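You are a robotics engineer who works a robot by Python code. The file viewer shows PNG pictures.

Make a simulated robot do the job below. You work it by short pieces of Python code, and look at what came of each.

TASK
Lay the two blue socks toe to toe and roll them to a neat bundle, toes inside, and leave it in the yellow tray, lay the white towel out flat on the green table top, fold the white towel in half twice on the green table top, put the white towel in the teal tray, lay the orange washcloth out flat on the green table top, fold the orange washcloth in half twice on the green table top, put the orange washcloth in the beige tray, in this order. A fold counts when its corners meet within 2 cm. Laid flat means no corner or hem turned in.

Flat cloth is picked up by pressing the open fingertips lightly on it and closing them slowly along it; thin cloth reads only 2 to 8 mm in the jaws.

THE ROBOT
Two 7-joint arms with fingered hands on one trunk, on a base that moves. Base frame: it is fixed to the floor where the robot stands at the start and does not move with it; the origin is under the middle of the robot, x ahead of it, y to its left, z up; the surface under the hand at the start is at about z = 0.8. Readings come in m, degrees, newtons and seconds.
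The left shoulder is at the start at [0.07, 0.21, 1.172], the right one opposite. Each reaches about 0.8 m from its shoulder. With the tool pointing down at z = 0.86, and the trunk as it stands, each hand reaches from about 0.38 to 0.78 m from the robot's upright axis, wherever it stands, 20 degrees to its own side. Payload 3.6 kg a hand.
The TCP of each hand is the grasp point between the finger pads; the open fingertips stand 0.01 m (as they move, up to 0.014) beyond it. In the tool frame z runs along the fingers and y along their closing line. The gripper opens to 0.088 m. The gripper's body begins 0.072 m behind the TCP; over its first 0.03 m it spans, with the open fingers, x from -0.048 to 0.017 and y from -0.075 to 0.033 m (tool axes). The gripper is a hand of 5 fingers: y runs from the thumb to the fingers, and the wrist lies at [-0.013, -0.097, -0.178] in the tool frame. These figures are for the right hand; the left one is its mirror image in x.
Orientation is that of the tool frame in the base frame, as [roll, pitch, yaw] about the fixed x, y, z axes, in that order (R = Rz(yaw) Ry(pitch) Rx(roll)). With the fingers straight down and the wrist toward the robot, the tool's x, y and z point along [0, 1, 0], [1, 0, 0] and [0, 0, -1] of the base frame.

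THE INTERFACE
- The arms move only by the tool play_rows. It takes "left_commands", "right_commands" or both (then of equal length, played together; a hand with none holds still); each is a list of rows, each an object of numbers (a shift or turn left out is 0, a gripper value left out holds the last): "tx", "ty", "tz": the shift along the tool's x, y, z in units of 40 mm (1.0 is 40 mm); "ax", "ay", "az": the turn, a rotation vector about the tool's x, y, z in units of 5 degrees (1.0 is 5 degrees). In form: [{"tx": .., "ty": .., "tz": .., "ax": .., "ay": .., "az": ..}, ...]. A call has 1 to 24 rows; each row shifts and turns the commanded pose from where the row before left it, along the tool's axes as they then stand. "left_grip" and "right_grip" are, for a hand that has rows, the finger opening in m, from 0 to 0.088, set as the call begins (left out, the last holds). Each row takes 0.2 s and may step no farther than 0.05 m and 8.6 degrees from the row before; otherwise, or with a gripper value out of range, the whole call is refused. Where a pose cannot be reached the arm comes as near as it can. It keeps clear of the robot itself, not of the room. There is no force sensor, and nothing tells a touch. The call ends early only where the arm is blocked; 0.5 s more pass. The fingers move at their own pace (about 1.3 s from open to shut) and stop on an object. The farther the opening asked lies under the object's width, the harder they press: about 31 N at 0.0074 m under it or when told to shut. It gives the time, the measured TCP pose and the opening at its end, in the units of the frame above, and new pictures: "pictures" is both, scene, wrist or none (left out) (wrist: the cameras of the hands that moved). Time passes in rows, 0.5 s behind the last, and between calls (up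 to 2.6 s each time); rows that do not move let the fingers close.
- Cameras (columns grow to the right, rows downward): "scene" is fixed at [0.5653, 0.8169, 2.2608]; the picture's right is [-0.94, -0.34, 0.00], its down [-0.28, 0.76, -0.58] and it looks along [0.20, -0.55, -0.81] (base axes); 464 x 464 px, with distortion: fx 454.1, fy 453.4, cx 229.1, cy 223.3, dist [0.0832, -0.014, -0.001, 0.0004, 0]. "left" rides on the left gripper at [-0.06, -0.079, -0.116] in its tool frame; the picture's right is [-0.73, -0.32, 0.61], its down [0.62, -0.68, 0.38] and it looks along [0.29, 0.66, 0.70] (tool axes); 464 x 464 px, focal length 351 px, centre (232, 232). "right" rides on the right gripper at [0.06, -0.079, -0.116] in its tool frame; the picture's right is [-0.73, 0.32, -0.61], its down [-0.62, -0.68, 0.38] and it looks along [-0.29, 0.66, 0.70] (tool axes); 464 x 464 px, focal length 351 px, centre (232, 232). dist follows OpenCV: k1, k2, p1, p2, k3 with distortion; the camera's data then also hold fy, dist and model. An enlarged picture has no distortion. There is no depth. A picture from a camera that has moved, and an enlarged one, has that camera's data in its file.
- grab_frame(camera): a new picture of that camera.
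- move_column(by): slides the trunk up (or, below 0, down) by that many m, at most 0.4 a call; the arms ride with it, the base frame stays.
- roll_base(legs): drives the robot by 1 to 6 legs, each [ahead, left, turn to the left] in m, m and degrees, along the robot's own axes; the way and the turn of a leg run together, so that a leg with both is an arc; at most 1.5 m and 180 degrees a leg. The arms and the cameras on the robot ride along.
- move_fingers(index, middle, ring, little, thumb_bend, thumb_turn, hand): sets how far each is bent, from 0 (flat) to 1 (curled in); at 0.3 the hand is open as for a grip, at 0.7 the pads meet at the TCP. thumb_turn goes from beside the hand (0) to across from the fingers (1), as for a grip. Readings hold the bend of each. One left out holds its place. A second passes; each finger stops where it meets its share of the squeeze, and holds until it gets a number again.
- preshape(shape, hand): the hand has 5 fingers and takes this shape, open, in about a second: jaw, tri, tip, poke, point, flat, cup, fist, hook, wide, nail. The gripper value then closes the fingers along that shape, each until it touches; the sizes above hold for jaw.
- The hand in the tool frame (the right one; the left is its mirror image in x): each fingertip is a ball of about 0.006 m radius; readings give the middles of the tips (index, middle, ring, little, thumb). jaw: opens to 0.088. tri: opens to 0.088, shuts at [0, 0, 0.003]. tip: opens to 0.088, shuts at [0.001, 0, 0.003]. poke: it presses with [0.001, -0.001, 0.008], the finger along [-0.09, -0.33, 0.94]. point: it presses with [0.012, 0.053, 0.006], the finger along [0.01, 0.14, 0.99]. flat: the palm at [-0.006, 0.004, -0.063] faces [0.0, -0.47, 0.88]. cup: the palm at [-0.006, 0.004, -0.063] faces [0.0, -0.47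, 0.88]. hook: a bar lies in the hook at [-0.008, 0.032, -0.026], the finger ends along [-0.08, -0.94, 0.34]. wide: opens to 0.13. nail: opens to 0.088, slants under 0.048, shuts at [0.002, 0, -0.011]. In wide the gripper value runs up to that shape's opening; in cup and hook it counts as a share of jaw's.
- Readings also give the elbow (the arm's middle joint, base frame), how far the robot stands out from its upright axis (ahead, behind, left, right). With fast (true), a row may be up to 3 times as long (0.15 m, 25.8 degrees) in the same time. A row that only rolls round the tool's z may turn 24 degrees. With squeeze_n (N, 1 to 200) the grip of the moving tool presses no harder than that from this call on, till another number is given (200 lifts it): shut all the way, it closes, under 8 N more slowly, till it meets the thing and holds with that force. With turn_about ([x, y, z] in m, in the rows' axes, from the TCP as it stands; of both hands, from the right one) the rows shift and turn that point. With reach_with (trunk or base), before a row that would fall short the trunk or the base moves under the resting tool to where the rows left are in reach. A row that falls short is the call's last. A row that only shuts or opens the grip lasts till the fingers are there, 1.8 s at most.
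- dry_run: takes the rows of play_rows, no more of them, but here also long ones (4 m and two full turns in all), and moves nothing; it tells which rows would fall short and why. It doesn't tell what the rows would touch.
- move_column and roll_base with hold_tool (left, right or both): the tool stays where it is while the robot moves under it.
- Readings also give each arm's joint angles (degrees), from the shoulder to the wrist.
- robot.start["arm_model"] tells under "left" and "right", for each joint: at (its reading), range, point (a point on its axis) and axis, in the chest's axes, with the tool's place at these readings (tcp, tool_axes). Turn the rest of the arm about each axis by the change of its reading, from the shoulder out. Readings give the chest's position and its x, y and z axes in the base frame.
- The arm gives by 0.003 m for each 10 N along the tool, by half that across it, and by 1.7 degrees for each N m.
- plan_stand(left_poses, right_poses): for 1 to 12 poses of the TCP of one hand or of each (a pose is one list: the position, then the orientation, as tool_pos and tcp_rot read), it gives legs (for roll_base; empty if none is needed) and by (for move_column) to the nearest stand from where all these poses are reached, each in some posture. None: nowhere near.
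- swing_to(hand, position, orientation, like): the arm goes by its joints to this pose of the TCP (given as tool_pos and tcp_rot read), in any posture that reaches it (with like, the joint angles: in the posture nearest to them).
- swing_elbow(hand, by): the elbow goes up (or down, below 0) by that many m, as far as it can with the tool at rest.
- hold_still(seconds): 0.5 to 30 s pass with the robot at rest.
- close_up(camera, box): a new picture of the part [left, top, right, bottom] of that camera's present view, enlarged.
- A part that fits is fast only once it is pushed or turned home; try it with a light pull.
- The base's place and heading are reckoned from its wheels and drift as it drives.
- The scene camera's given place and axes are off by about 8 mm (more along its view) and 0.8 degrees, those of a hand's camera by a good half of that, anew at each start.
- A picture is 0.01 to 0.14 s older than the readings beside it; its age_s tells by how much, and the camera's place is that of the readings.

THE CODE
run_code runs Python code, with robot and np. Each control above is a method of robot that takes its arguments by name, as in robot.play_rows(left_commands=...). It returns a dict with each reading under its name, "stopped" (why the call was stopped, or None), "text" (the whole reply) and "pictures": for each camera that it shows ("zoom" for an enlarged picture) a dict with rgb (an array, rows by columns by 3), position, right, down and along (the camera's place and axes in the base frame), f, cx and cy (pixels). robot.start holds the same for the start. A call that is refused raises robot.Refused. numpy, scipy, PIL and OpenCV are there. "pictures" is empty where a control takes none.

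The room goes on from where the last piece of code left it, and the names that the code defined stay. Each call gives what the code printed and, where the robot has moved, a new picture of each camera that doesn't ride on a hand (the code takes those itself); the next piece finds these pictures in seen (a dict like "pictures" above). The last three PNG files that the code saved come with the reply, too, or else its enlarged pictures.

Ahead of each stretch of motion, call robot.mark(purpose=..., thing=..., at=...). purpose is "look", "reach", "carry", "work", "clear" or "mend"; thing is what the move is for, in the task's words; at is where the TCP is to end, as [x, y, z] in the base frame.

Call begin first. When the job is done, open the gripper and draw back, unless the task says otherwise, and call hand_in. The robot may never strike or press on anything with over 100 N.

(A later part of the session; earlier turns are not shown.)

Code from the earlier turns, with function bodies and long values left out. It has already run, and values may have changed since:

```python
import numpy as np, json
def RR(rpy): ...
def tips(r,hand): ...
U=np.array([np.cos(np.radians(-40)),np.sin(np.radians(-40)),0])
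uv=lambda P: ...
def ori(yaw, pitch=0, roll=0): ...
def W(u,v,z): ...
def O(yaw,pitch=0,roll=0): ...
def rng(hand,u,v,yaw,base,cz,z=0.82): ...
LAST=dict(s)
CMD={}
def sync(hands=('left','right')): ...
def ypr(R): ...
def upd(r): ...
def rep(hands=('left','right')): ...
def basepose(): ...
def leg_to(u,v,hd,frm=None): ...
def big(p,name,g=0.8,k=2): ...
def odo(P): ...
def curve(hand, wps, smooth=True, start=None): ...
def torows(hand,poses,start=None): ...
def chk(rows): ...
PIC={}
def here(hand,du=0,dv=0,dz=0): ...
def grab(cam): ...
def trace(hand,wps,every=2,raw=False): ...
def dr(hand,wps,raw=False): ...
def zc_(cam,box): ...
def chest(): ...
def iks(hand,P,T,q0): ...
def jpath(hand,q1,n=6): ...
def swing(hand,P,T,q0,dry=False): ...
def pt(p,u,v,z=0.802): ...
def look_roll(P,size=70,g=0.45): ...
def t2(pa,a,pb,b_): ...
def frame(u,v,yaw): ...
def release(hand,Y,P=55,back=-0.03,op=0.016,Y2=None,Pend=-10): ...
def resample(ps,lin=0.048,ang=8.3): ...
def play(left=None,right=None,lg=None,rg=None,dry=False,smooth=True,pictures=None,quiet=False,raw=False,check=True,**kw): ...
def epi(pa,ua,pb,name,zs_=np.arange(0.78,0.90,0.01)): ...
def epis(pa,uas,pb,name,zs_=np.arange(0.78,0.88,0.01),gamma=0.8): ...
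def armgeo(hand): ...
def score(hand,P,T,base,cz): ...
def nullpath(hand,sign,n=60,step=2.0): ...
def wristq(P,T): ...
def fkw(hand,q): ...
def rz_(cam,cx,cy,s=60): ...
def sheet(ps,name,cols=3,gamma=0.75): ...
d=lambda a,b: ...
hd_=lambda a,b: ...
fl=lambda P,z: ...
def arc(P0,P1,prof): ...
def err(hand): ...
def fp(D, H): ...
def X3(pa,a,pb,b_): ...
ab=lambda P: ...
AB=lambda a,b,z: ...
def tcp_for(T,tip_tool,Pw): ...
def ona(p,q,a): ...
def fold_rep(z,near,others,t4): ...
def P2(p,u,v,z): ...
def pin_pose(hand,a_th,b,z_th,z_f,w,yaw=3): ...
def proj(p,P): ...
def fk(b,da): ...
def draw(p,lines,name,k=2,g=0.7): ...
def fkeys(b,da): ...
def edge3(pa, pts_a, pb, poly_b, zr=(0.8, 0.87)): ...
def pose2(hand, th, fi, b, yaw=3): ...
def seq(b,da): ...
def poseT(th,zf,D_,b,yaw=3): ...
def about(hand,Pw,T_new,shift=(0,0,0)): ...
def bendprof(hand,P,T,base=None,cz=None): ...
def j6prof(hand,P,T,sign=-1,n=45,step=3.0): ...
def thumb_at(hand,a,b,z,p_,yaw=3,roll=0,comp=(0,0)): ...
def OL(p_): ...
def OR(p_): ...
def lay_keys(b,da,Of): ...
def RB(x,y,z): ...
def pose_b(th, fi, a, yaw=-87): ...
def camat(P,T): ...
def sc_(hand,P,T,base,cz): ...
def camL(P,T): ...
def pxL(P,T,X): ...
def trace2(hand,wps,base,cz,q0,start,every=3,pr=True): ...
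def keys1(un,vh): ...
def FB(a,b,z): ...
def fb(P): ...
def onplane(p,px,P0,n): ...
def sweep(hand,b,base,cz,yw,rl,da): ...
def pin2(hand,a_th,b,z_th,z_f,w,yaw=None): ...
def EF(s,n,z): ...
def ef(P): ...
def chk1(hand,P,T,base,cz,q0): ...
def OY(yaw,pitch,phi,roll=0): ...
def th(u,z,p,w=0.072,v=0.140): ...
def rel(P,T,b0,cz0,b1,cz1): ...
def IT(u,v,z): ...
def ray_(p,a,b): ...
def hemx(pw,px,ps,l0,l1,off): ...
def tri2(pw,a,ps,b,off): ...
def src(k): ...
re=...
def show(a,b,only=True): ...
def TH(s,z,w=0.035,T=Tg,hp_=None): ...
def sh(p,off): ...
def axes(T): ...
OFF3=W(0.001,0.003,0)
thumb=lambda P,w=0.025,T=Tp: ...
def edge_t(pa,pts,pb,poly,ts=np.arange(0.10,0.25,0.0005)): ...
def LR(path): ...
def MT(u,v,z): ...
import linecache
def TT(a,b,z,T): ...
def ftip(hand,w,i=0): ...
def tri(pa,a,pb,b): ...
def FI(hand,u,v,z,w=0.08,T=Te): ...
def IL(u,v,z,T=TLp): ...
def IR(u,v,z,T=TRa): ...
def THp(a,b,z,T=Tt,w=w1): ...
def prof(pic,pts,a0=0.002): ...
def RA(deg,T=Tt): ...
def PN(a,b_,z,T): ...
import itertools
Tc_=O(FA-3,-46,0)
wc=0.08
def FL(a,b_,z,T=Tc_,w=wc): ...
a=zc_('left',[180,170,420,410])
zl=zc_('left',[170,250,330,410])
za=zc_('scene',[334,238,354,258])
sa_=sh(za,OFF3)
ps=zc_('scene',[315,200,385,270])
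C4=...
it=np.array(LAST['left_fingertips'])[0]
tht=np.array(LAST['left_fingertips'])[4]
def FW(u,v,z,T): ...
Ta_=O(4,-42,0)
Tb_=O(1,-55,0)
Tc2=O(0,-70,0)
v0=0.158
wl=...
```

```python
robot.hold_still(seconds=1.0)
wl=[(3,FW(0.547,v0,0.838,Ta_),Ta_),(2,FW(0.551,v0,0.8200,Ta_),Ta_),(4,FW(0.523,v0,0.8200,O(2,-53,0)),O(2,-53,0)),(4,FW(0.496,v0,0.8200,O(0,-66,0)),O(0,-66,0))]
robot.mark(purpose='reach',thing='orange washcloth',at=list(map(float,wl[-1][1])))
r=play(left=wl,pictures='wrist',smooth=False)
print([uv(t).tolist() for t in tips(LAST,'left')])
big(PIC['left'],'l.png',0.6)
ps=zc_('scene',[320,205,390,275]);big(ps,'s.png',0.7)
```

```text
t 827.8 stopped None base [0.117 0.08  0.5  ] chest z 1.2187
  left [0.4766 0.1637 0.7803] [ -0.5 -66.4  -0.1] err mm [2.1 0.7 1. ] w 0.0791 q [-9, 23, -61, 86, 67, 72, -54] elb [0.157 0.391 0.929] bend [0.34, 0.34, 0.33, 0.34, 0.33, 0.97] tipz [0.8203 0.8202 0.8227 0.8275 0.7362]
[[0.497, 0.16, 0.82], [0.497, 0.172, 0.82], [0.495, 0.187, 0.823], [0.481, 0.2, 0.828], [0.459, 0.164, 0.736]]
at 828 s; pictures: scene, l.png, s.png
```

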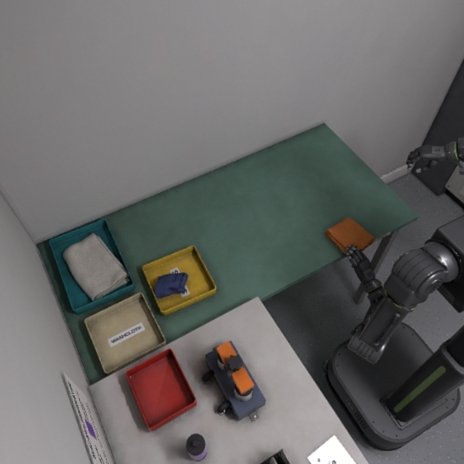

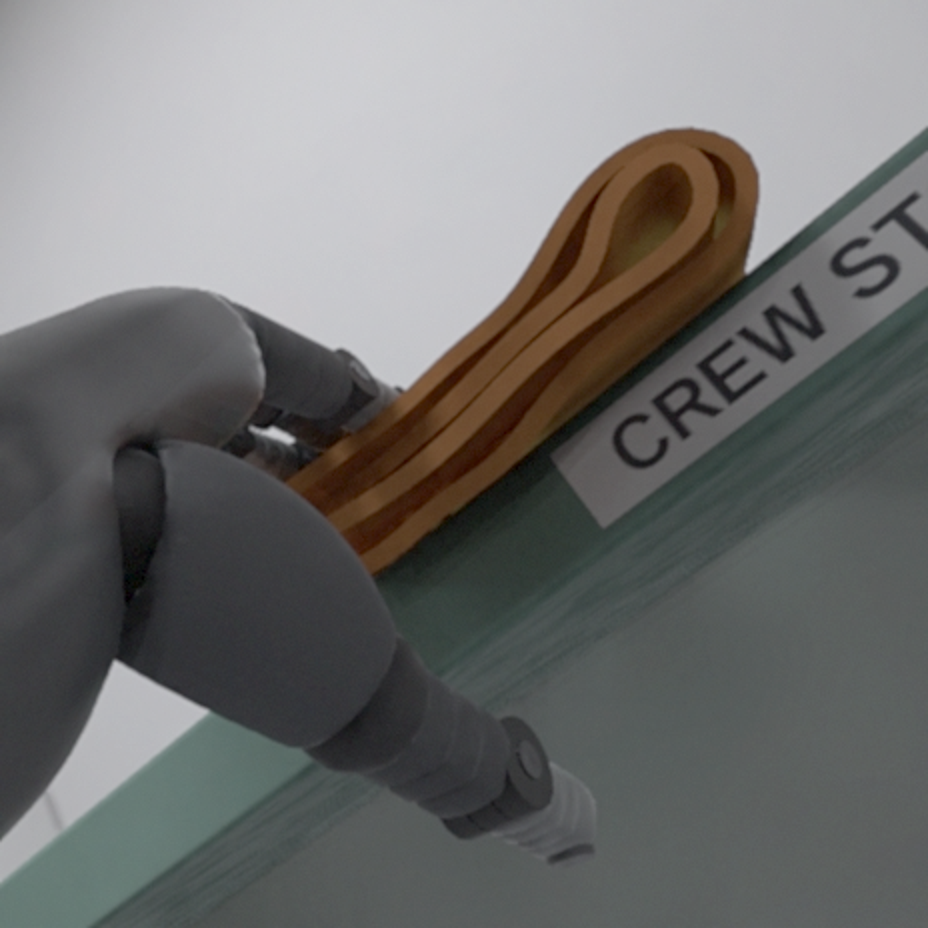

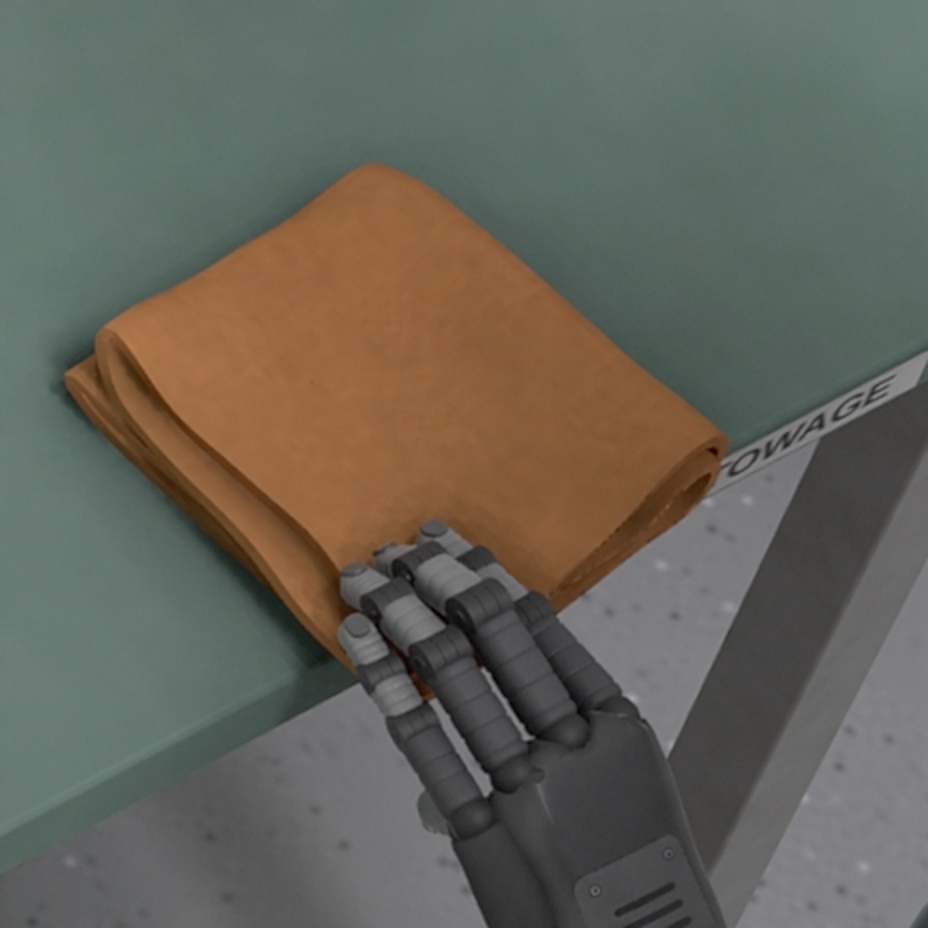

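```python
s0=sh(ps,OFF3);pl=PIC['left']
print('far',uv(P2(s0,66,378,0.81)),uv(P2(s0,97,332,0.828)),uv(P2(s0,372,164,0.828)),'loop near',uv(P2(s0,727,443,0.822)))
print('hem bottom',[uv(P2(s0,*p,0.798)).tolist() for p in[(428,700),(560,610),(650,550)]],'top',[uv(P2(s0,*p,0.822)).tolist() for p in[(556,592),(620,528)]])
for p in[(400,552),(480,485),(540,410)]:
    print(uv(hemx(pl,p,s0,(428,700),(600,585),np.zeros(3))))
za=zc_('scene',[338,242,368,272]);big(za,'b.png',0.6)
```

```text
far [0.602 0.212 0.81 ] [0.602 0.205 0.828] [0.611 0.1   0.828] loop near [0.486 0.069 0.822]
hem bottom [[0.469, 0.182, 0.798], [0.474, 0.131, 0.798], [0.478, 0.096, 0.798]] top [[0.47, 0.143, 0.822], [0.478, 0.114, 0.822]]
[0.471 0.168 0.794]
[0.473 0.146 0.795]
[0.474 0.127 0.799]
at 828 s; pictures: b.png
```

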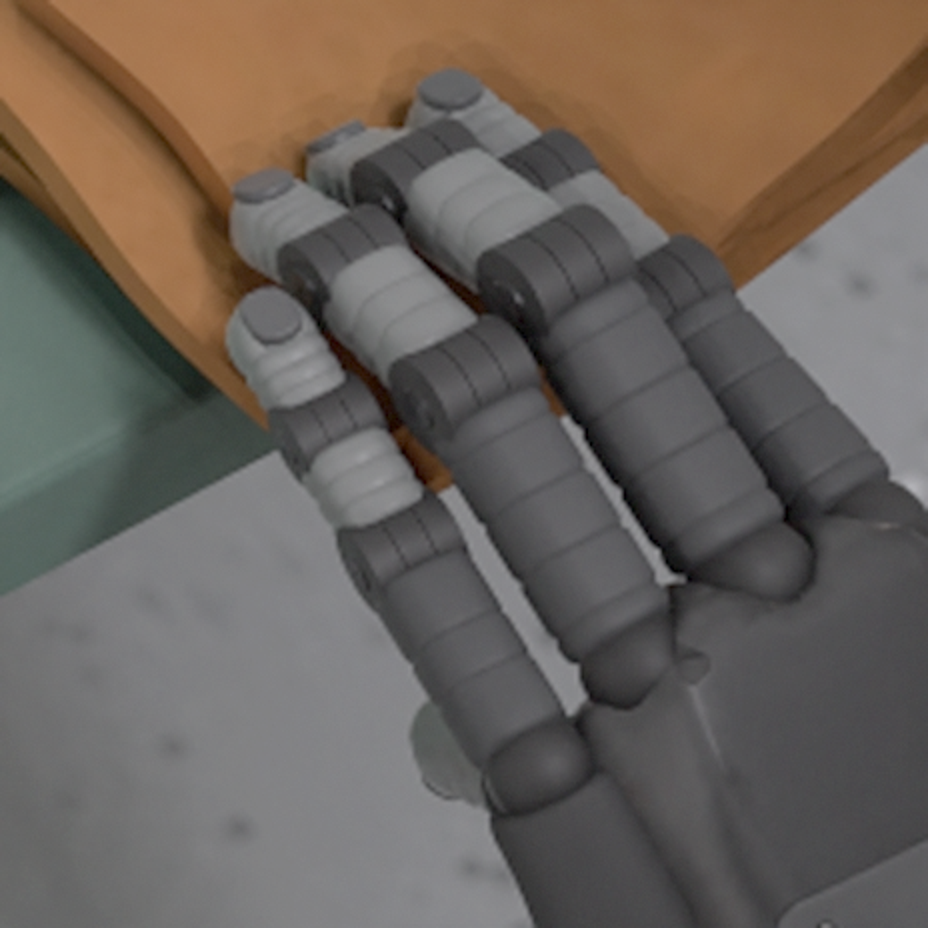

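```python
import inspect
rep()
```

```text
t 827.8 stopped None base [0.117 0.08  0.5  ] chest z 1.2187
  left [0.4766 0.1637 0.7803] [ -0.5 -66.4  -0.1] err mm [2.1 0.7 1. ] w 0.0791 q [-9, 23, -61, 86, 67, 72, -54] elb [0.157 0.391 0.929] bend [0.34, 0.34, 0.33, 0.34, 0.33, 0.97] tipz [0.8203 0.8202 0.8227 0.8275 0.7362]
  right [ 0.5692 -0.0999  1.0403] [ 44.8 -20.1  -0.4] err mm [-0.8  0.1  0.3] w 0.0197 q [11, 41, 0, 133, -115, 74, 173] elb [ 0.264 -0.332  0.998] bend [0.61, 0.61, 0.61, 0.61, 0.61, 1.0] tipz [1.0428 1.0432 1.0469 1.0556 1.0313]
at 828 s; pictures: none, as the robot has not moved
```

```python
pl=grab('left');big(pl,'a.png')
z=zc_('scene',[315,205,395,285]);big(z,'b.png')
pr_=grab('right');big(pr_,'c.png')
print(it,tht,v0,[uv(p) for p in tips(LAST,'left')])
```

```text
[-0.005   0.0459  0.0031] [-0.0002 -0.0474  0.0017] 0.158 [array([0.497, 0.16 , 0.82 ]), array([0.497, 0.172, 0.82 ]), array([0.495, 0.187, 0.823]), array([0.481, 0.2  , 0.828]), array([0.459, 0.164, 0.736])]
at 828 s; pictures: a.png, b.png, c.png
```

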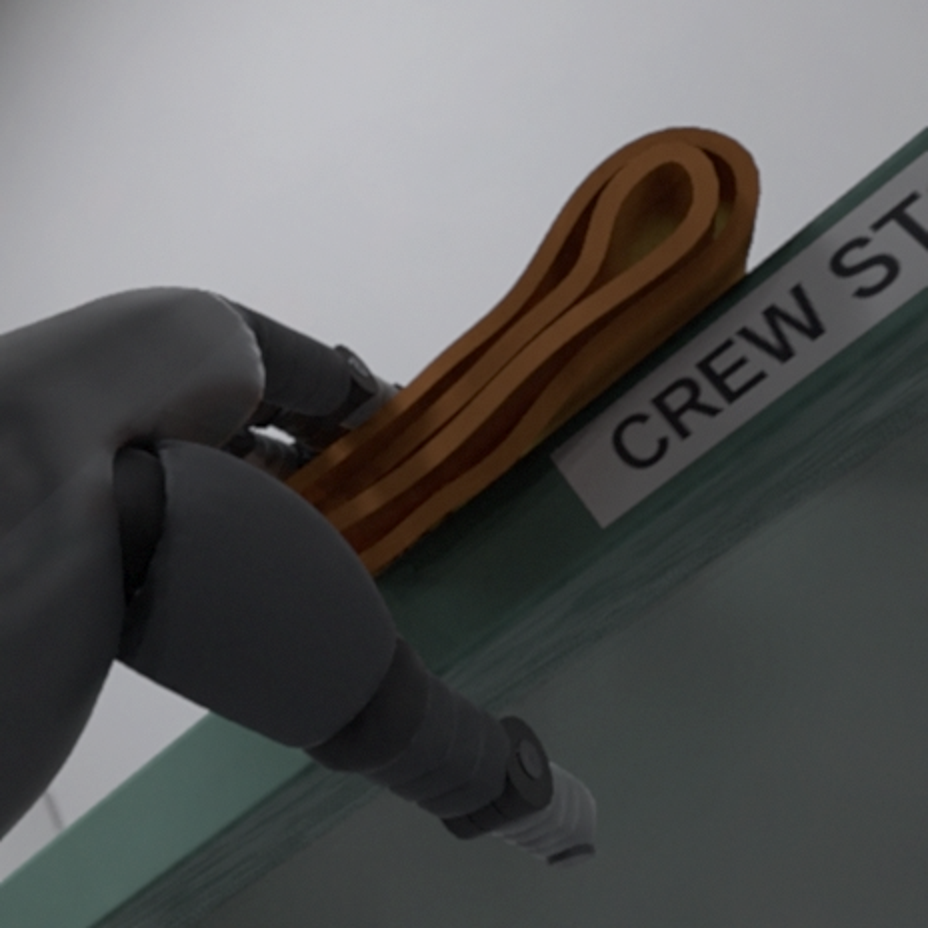

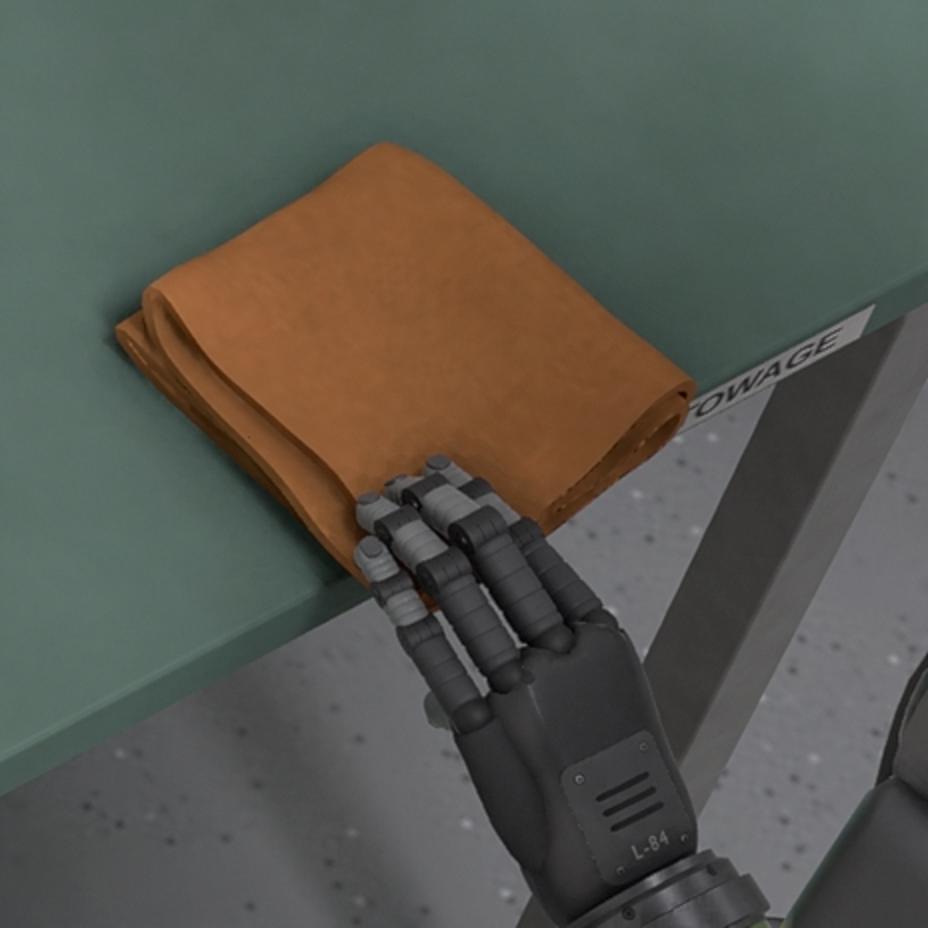

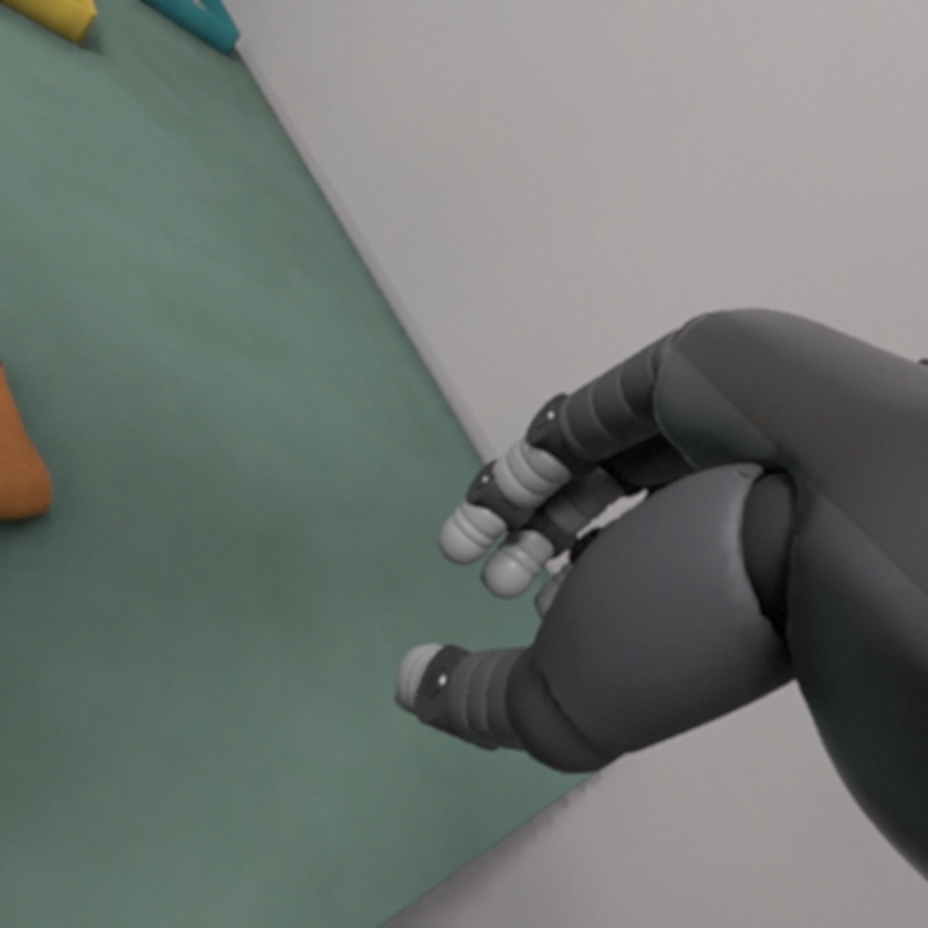

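```python
ks=sorted(int(k[4:]) for k in linecache.cache if re.match(r'code\d+$',k))
Ta_=O(0,-66,0);Tb_=O(0,-70,0)
wl=[(2,FW(0.499,v0,0.834,Ta_),Ta_),(1,FW(0.512,v0,0.834,Ta_),Ta_),(2,FW(0.515,v0,0.8200,Ta_),Ta_),(4,FW(0.4935,v0-0.001,0.8200,Tb_),Tb_)]
trace('left',wl,3)
print([uv(P+T@tht).tolist() for P,T in curve('left',wl,False)])
robot.mark(purpose='reach',thing='orange washcloth',at=list(map(float,wl[-1][1])))
r=play(left=wl,pictures='wrist',smooth=False)
print([uv(t).tolist() for t in tips(LAST,'left')])
big(PIC['left'],'l.png',0.6)
ps=zc_('scene',[320,210,390,280]);big(ps,'s.png',0.7)
```

```text
3 [-18.  17. -44.  89.  54.  59. -50.] 0.0 0.0 elb [0.116 0.359 0.927] wr [0.289 0.176 0.777]
6 [-18.  13. -40.  83.  47.  59. -44.] 0.0 0.0 elb [0.113 0.34  0.924] wr [0.291 0.175 0.759]
9 [-21.  10. -37.  81.  39.  62. -38.] 0.0 0.0 elb [0.099 0.327 0.926] wr [0.275 0.175 0.748]
[[0.458, 0.163, 0.742], [0.46, 0.163, 0.749], [0.473, 0.163, 0.749], [0.474, 0.163, 0.742], [0.476, 0.163, 0.735], [0.472, 0.163, 0.735], [0.468, 0.162, 0.734], [0.464, 0.162, 0.733], [0.46, 0.162, 0.733]]
t 830.3 stopped None base [0.117 0.08  0.5  ] chest z 1.2189
  left [0.4752 0.163  0.7788] [ -0.4 -70.4   0.2] err mm [0.3 1.  0.9] w 0.0812 q [-13, 18, -52, 81, 55, 71, -47] elb [0.135 0.367 0.925] bend [0.33, 0.33, 0.33, 0.34, 0.33, 0.97] tipz [0.8208 0.8226 0.8225 0.8264 0.7336]
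[[0.494, 0.158, 0.821], [0.494, 0.172, 0.823], [0.49, 0.186, 0.823], [0.477, 0.199, 0.826], [0.461, 0.163, 0.734]]
at 830 s; pictures: scene, l.png, s.png
```

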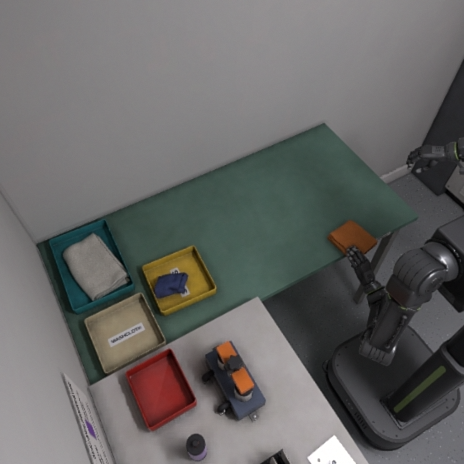

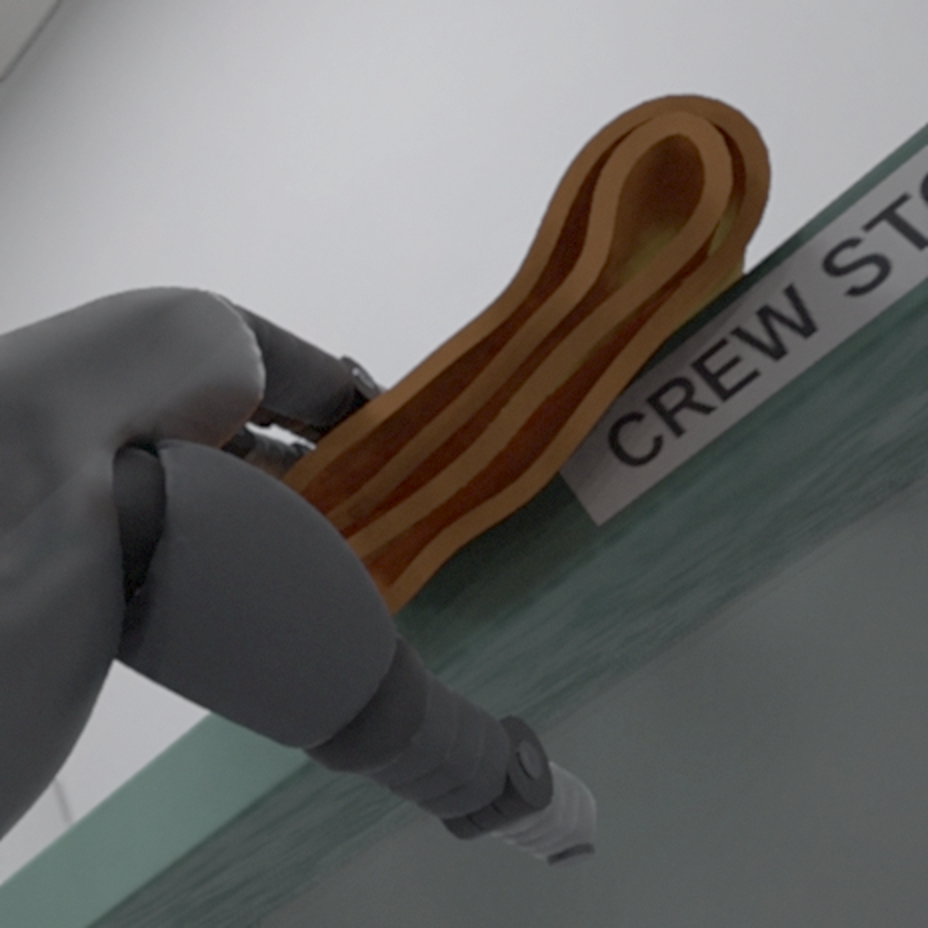

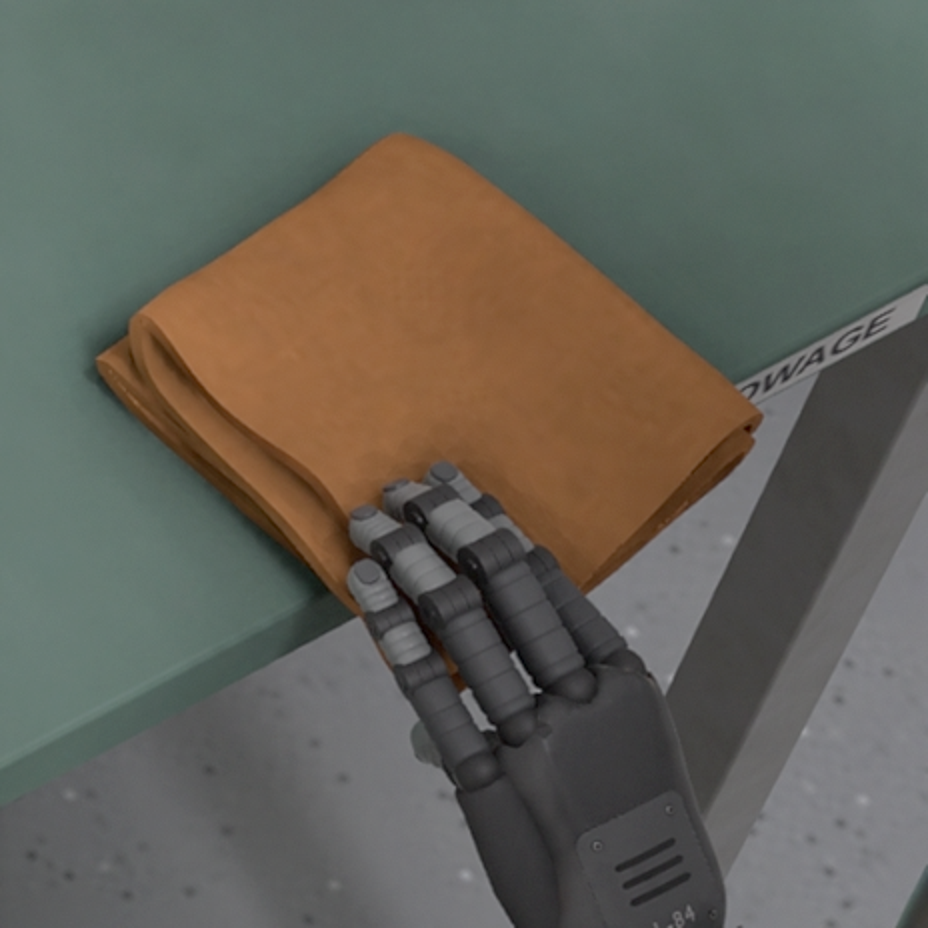

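```python
s0=sh(ps,OFF3);pl=PIC['left']
print('far',uv(P2(s0,98,360,0.81)),uv(P2(s0,135,318,0.828)),uv(P2(s0,398,135,0.828)),'loop near',uv(P2(s0,762,418,0.832)))
print('hem top',[uv(P2(s0,*p,0.824)).tolist() for p in[(583,585),(660,510)]],'bottom',[uv(P2(s0,*p,0.79)).tolist() for p in[(460,690),(600,582),(680,520)]])
def ray_u(p,px,u):
    a=P2(p,*px,0.70);c=np.array(p['position']);dd=a-c
    t=(u-c@U)/(dd@U);return c+t*dd
for px in[(405,600),(470,530),(530,490),(360,555),(345,520),(310,470)]:
    print(px,[uv(ray_u(pl,px,u)).tolist() for u in(0.45,0.46,0.47)])
za=zc_('scene',[340,245,370,275]);big(za,'b.png',0.6)
```

```text
far [0.583 0.214 0.81 ] [0.582 0.206 0.828] [0.596 0.102 0.828] loop near [0.467 0.076 0.832]
hem top [[0.451, 0.149, 0.824], [0.46, 0.115, 0.824]] bottom [[0.453, 0.181, 0.79], [0.462, 0.125, 0.79], [0.467, 0.092, 0.79]]
(405, 600) [[0.45, 0.161, 0.777], [0.46, 0.166, 0.78], [0.47, 0.171, 0.783]]
(470, 530) [[0.45, 0.144, 0.779], [0.46, 0.147, 0.783], [0.47, 0.151, 0.786]]
(530, 490) [[0.45, 0.131, 0.778], [0.46, 0.134, 0.781], [0.47, 0.136, 0.785]]
(360, 555) [[0.45, 0.164, 0.789], [0.46, 0.17, 0.793], [0.47, 0.176, 0.798]]
(345, 520) [[0.45, 0.163, 0.796], [0.46, 0.169, 0.801], [0.47, 0.175, 0.806]]
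(310, 470) [[0.45, 0.165, 0.81], [0.46, 0.17, 0.816], [0.47, 0.176, 0.822]]
at 830 s; pictures: b.png
```

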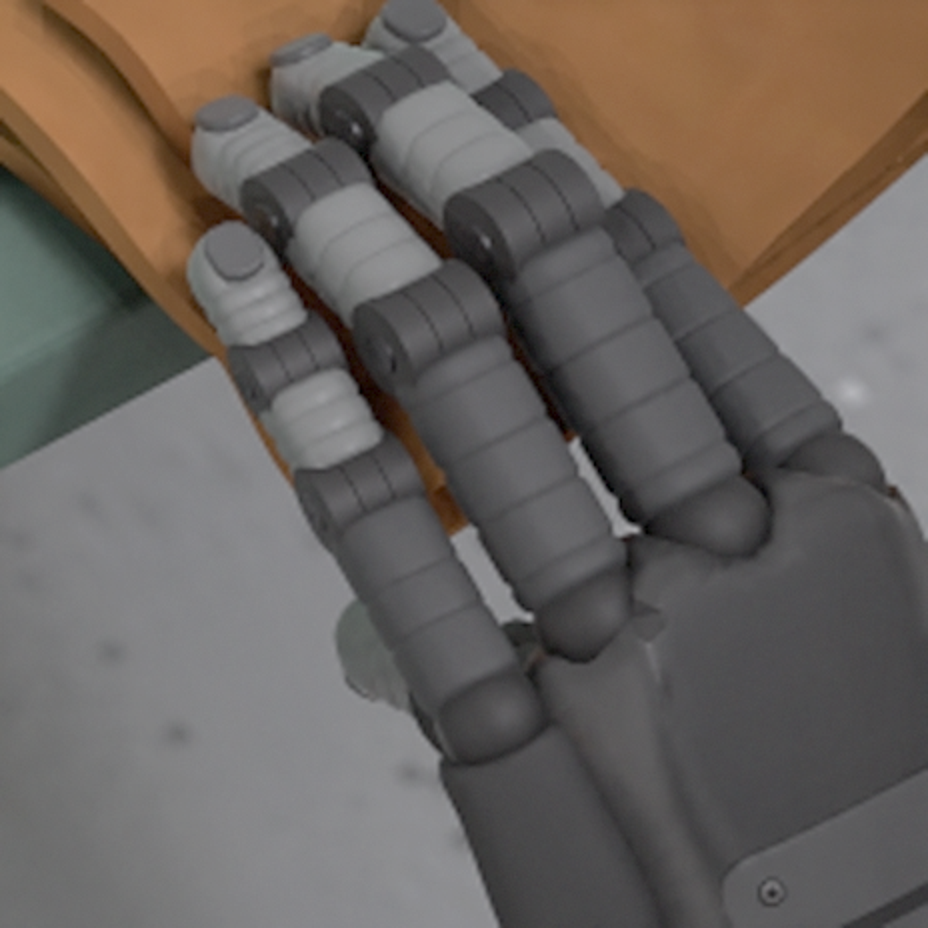

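```python
P0,T0=CMD['left'];P1=W(0.4842,0.162,0.8085)
fr=[0.30,0.56,0.77,0.92,1,1]
wl=[(P0+(P1-P0)*f,T0) for f in fr]
trace('left',wl,3,raw=True)
robot.mark(purpose='reach',thing='orange washcloth',at=list(map(float,P1)))
r=play(left=wl,raw=True,lg=0,squeeze_n=17,pictures='wrist')
print([uv(t).tolist() for t in tips(LAST,'left')])
big(PIC['left'],'l.png',0.6)
ps=zc_('scene',[320,210,390,280]);big(ps,'s.png',0.7)
```

```text
3 [-21.  14. -40.  88.  45.  60. -44.] 0.0 0.0 elb [0.102 0.344 0.928] wr [0.282 0.175 0.771]
6 [-22.  12. -37.  89.  42.  58. -43.] 0.0 0.0 elb [0.093 0.337 0.929] wr [0.284 0.175 0.778]
t 832.2 stopped None base [0.117 0.08  0.5  ] chest z 1.2189
  left [0.4833 0.1617 0.8081] [ -0.4 -70.1   0.2] err mm [-0.9 -0.3 -0.4] w 0.0365 q [-15, 20, -50, 90, 57, 66, -52] elb [0.127 0.377 0.927] bend [0.51, 0.56, 0.57, 0.57, 0.52, 1.0] tipz [0.832  0.8268 0.8284 0.8336 0.7838]
[[0.496, 0.156, 0.832], [0.495, 0.172, 0.827], [0.49, 0.185, 0.828], [0.482, 0.197, 0.834], [0.478, 0.162, 0.784]]
at 833 s; pictures: scene, l.png, s.png
```

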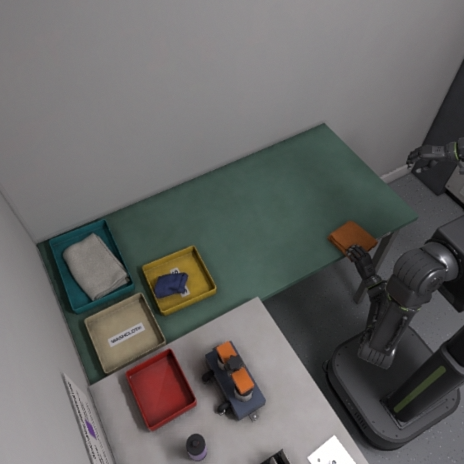

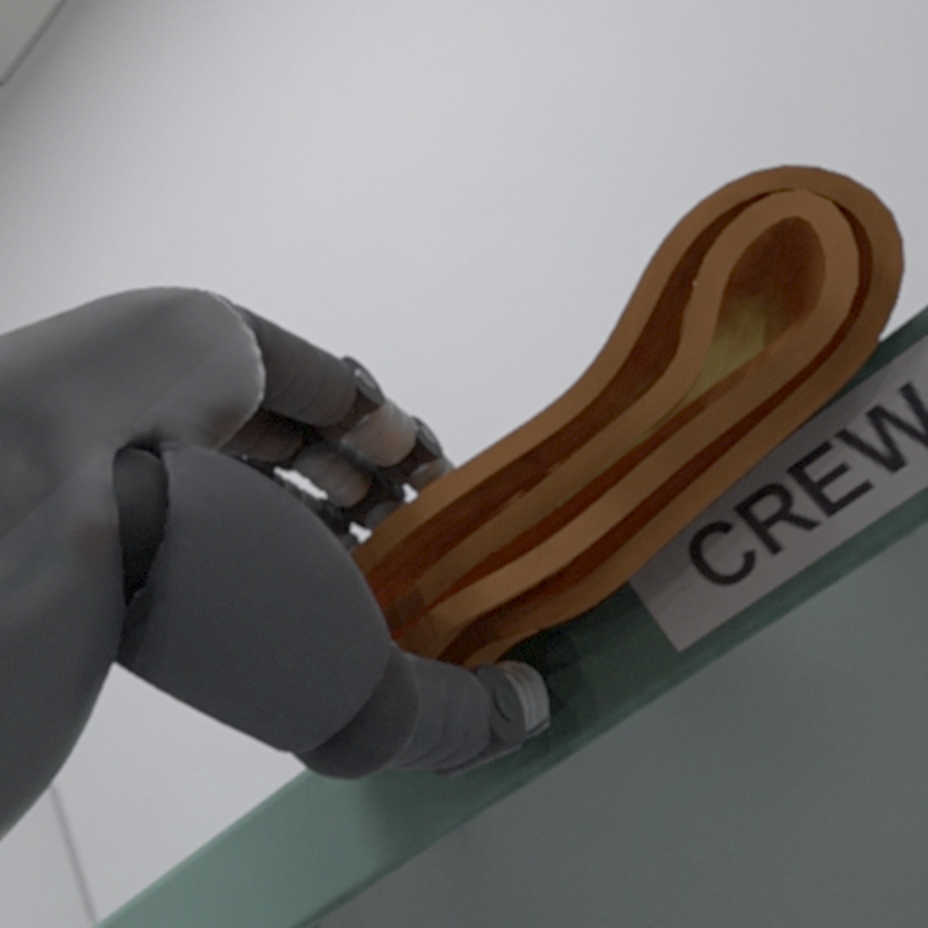

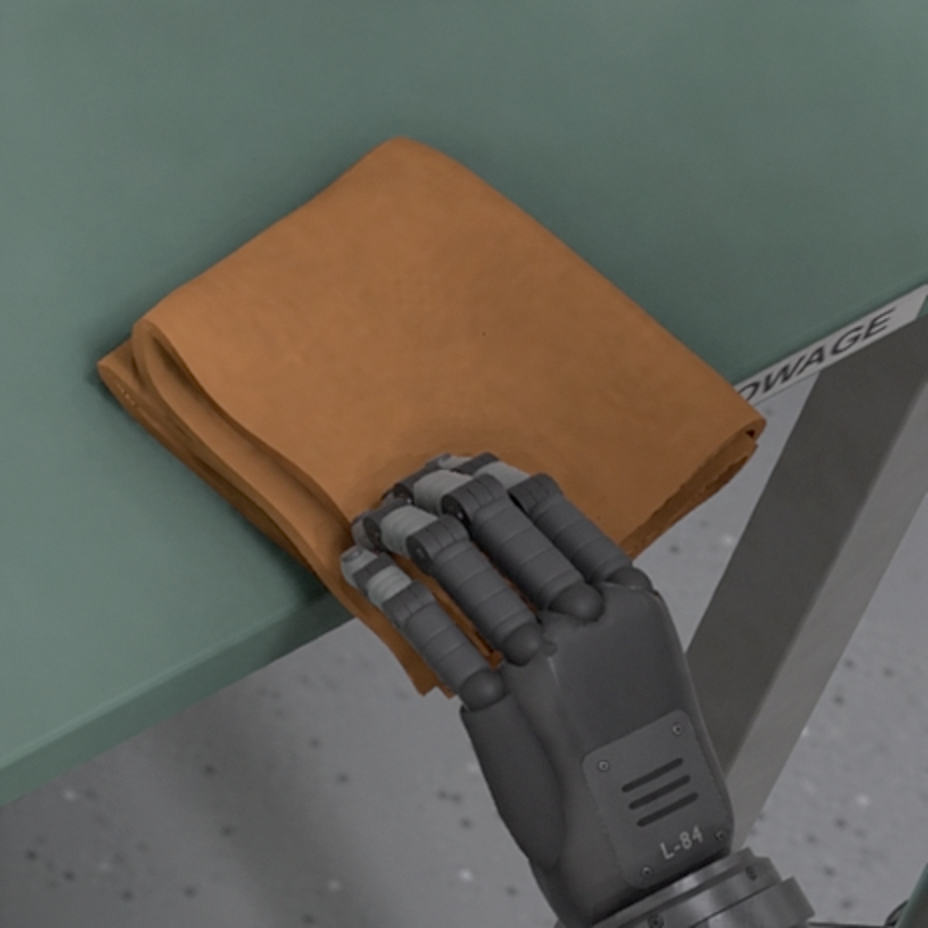

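```python
r=upd(robot.hold_still(seconds=0.5));rep(('left',))
print([uv(t).tolist() for t in tips(LAST,'left')])
big(grab('left'),'l.png',0.6)
ps=zc_('scene',[320,210,390,280]);big(ps,'s.png',0.7)
```

```text
t 834.5 stopped None base [0.117 0.08  0.5  ] chest z 1.2195
  left [0.4834 0.1621 0.8108] [ -0.4 -70.5   0.2] err mm [-0.8  0.1  2.3] w 0.0 q [-15, 20, -50, 90, 56, 66, -52] elb [0.127 0.377 0.927] bend [0.65, 0.66, 0.68, 0.72, 0.67, 1.0] tipz [0.8157 0.8173 0.8164 0.8151 0.7985]
[[0.49, 0.154, 0.816], [0.491, 0.172, 0.817], [0.487, 0.184, 0.816], [0.475, 0.198, 0.815], [0.483, 0.16, 0.798]]
at 835 s; pictures: scene, l.png, s.png
```

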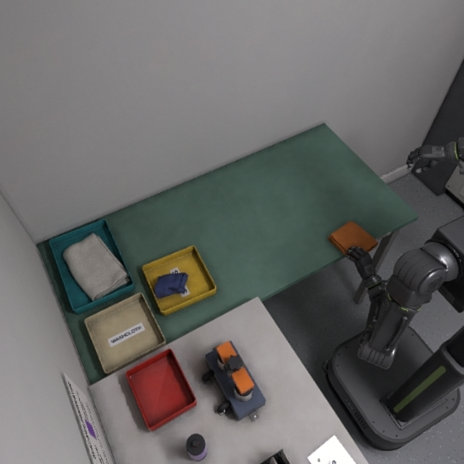

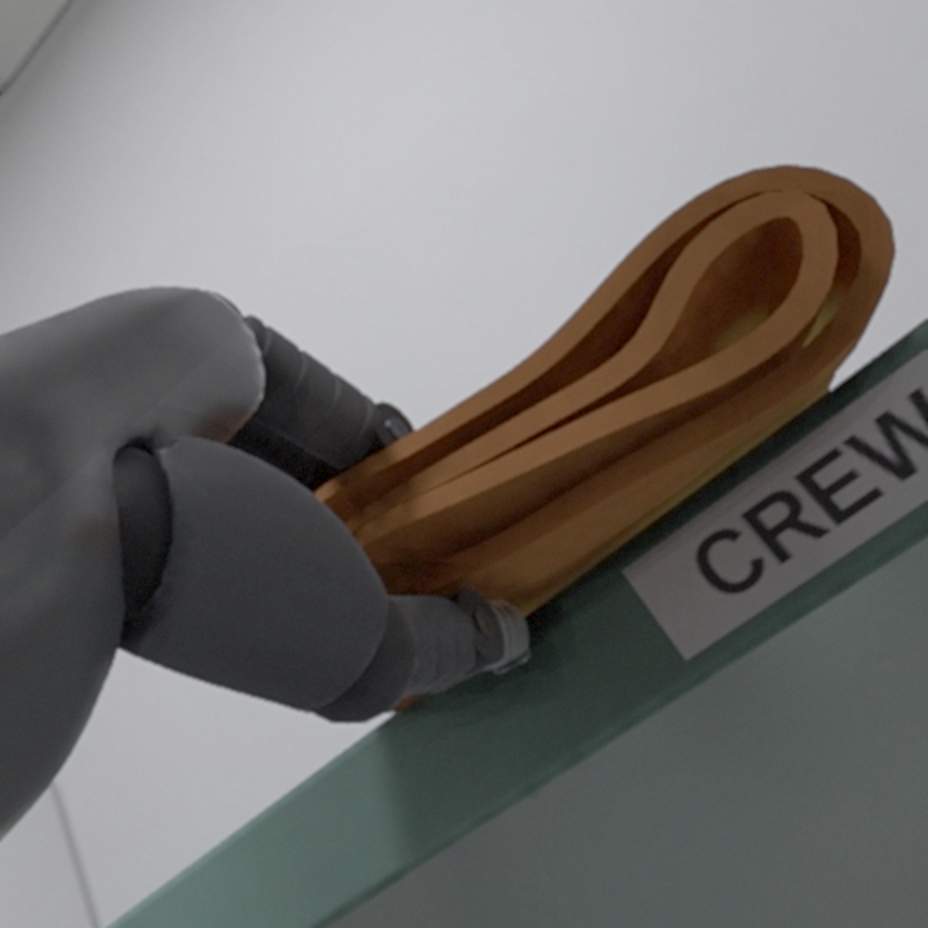

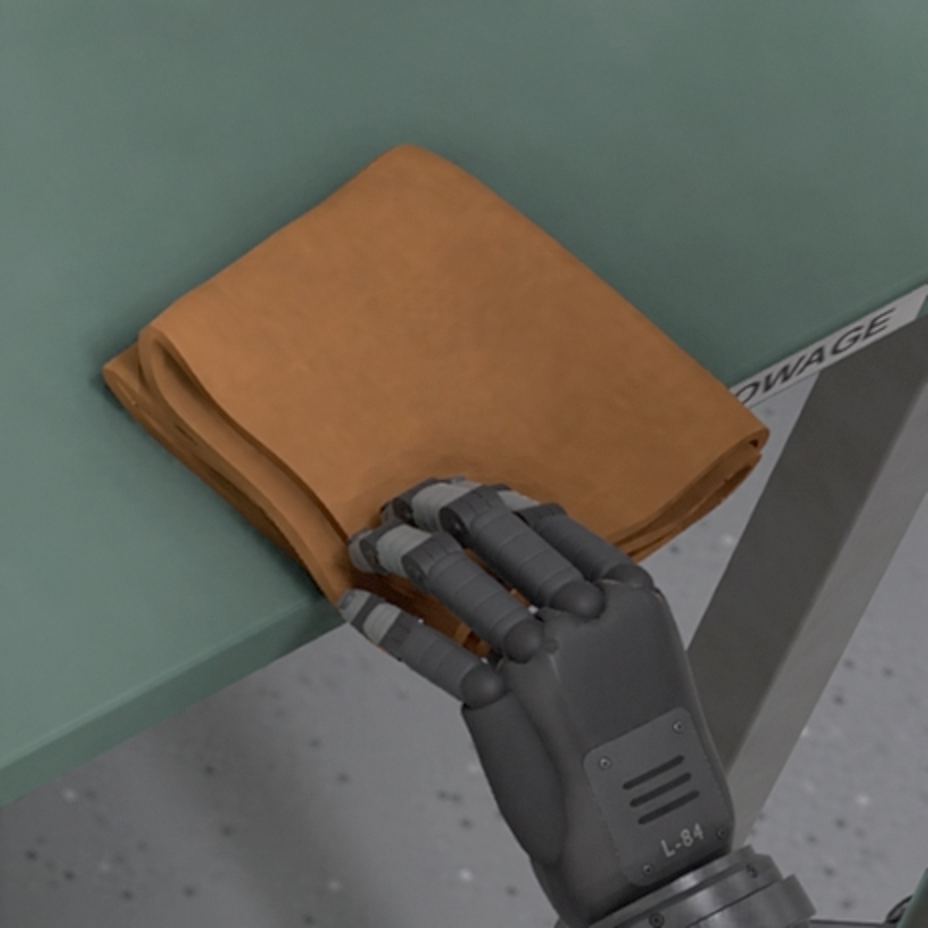

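```python
zl=zc_('left',[150,200,330,380]);big(zl,'a.png',0.5)
pl=PIC['left']
for px in[(440,590),(500,545),(600,480)]:
    print(px,[uv(ray_u(pl,px,u)).tolist() for u in(0.45,0.46,0.47)])
```

```text
(440, 590) [[0.45, 0.15, 0.803], [0.46, 0.155, 0.806], [0.47, 0.16, 0.809]]
(500, 545) [[0.45, 0.138, 0.802], [0.46, 0.142, 0.805], [0.47, 0.145, 0.808]]
(600, 480) [[0.45, 0.12, 0.801], [0.46, 0.122, 0.803], [0.47, 0.123, 0.806]]
at 835 s; pictures: a.png
```

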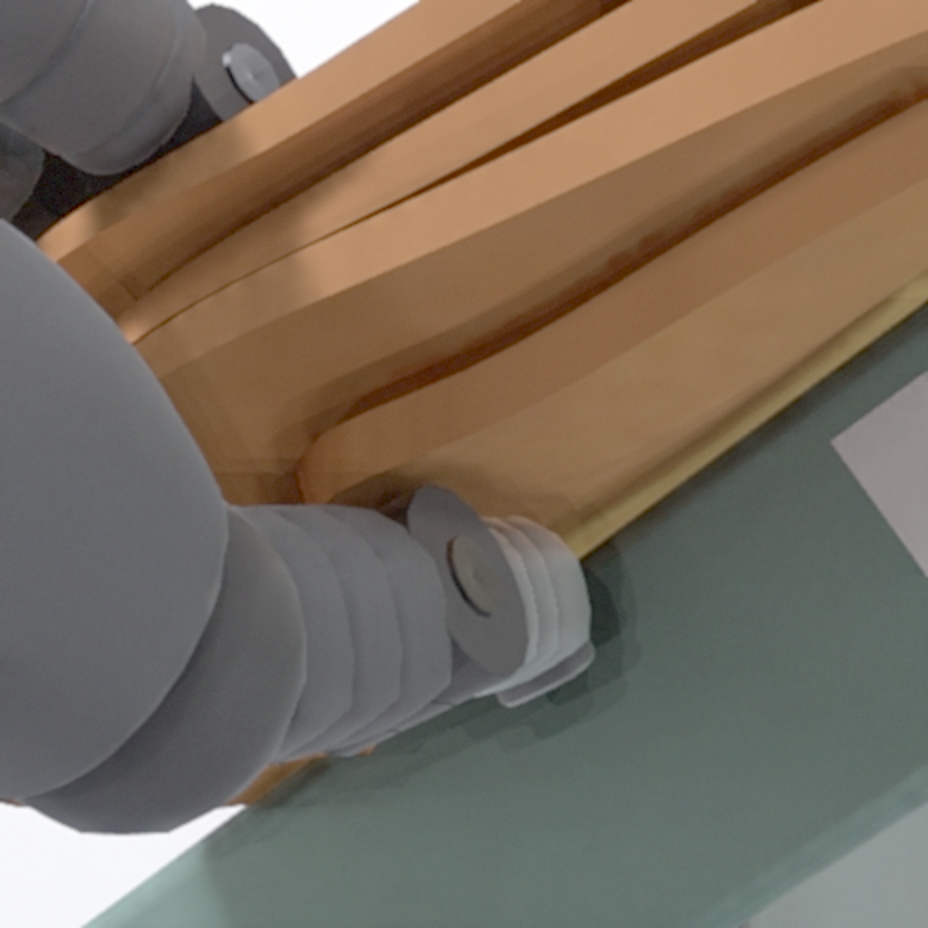

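```python
Pm=np.array(LAST['left_tool_pos']);Tm=RR(LAST['left_tcp_rot'])
def tool_x(p,px,x):
    C,dv=ray_(p,*px);C=Tm.T@(C-Pm);dv=Tm.T@dv;t=(x-C[0])/dv[0];return C+t*dv
for px in[(528,650),(500,672),(440,690),(400,705),(350,722),(310,712),(250,695),(180,668),(120,648),(70,745),(0,810)]:
    print(px,[tool_x(pl,px,x).round(3).tolist() for x in(0.004,-0.004)])
print(np.array(LAST['left_fingertips']).round(4))
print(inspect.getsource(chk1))
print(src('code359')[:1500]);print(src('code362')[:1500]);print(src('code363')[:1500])
```

```text
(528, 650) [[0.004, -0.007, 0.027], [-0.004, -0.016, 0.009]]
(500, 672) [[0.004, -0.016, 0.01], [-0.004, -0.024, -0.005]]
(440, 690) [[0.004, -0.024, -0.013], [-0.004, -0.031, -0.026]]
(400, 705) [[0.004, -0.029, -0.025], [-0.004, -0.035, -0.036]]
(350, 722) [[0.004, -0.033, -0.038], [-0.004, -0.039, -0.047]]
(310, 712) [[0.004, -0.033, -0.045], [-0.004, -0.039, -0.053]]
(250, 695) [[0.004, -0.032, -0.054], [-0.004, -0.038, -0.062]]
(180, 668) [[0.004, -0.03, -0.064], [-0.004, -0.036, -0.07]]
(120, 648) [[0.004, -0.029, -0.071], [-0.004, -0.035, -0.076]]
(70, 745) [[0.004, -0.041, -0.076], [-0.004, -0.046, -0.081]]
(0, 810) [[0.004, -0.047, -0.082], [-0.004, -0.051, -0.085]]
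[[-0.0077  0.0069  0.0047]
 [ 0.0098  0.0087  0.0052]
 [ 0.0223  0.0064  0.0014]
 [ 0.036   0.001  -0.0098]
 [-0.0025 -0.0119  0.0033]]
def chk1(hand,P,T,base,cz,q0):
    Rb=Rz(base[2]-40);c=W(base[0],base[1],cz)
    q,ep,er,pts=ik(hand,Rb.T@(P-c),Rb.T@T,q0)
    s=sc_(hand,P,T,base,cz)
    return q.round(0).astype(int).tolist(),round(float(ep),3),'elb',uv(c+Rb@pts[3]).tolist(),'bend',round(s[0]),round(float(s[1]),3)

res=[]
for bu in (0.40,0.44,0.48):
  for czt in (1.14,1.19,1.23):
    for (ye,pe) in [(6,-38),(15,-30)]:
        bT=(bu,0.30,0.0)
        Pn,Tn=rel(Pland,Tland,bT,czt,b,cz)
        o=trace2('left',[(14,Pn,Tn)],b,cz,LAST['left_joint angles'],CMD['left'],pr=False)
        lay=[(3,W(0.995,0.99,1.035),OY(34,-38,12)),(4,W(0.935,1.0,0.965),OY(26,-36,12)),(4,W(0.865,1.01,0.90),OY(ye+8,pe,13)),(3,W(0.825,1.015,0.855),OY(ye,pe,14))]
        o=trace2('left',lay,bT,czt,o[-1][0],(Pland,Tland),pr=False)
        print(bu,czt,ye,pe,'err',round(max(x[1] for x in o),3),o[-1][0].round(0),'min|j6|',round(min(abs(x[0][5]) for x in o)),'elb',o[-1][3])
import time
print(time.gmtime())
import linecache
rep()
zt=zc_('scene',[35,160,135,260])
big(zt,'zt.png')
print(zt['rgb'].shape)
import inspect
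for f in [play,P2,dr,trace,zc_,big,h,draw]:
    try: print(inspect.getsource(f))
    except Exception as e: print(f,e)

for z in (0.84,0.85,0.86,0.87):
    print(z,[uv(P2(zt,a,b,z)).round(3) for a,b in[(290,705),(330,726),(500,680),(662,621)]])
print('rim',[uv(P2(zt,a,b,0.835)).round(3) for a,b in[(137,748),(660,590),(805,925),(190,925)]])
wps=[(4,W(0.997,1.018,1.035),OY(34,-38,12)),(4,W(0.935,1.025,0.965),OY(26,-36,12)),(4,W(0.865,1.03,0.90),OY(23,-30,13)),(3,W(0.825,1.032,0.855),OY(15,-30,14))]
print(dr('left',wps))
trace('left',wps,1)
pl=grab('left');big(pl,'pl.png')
at 835 s; pictures: none, as the robot has not moved
```

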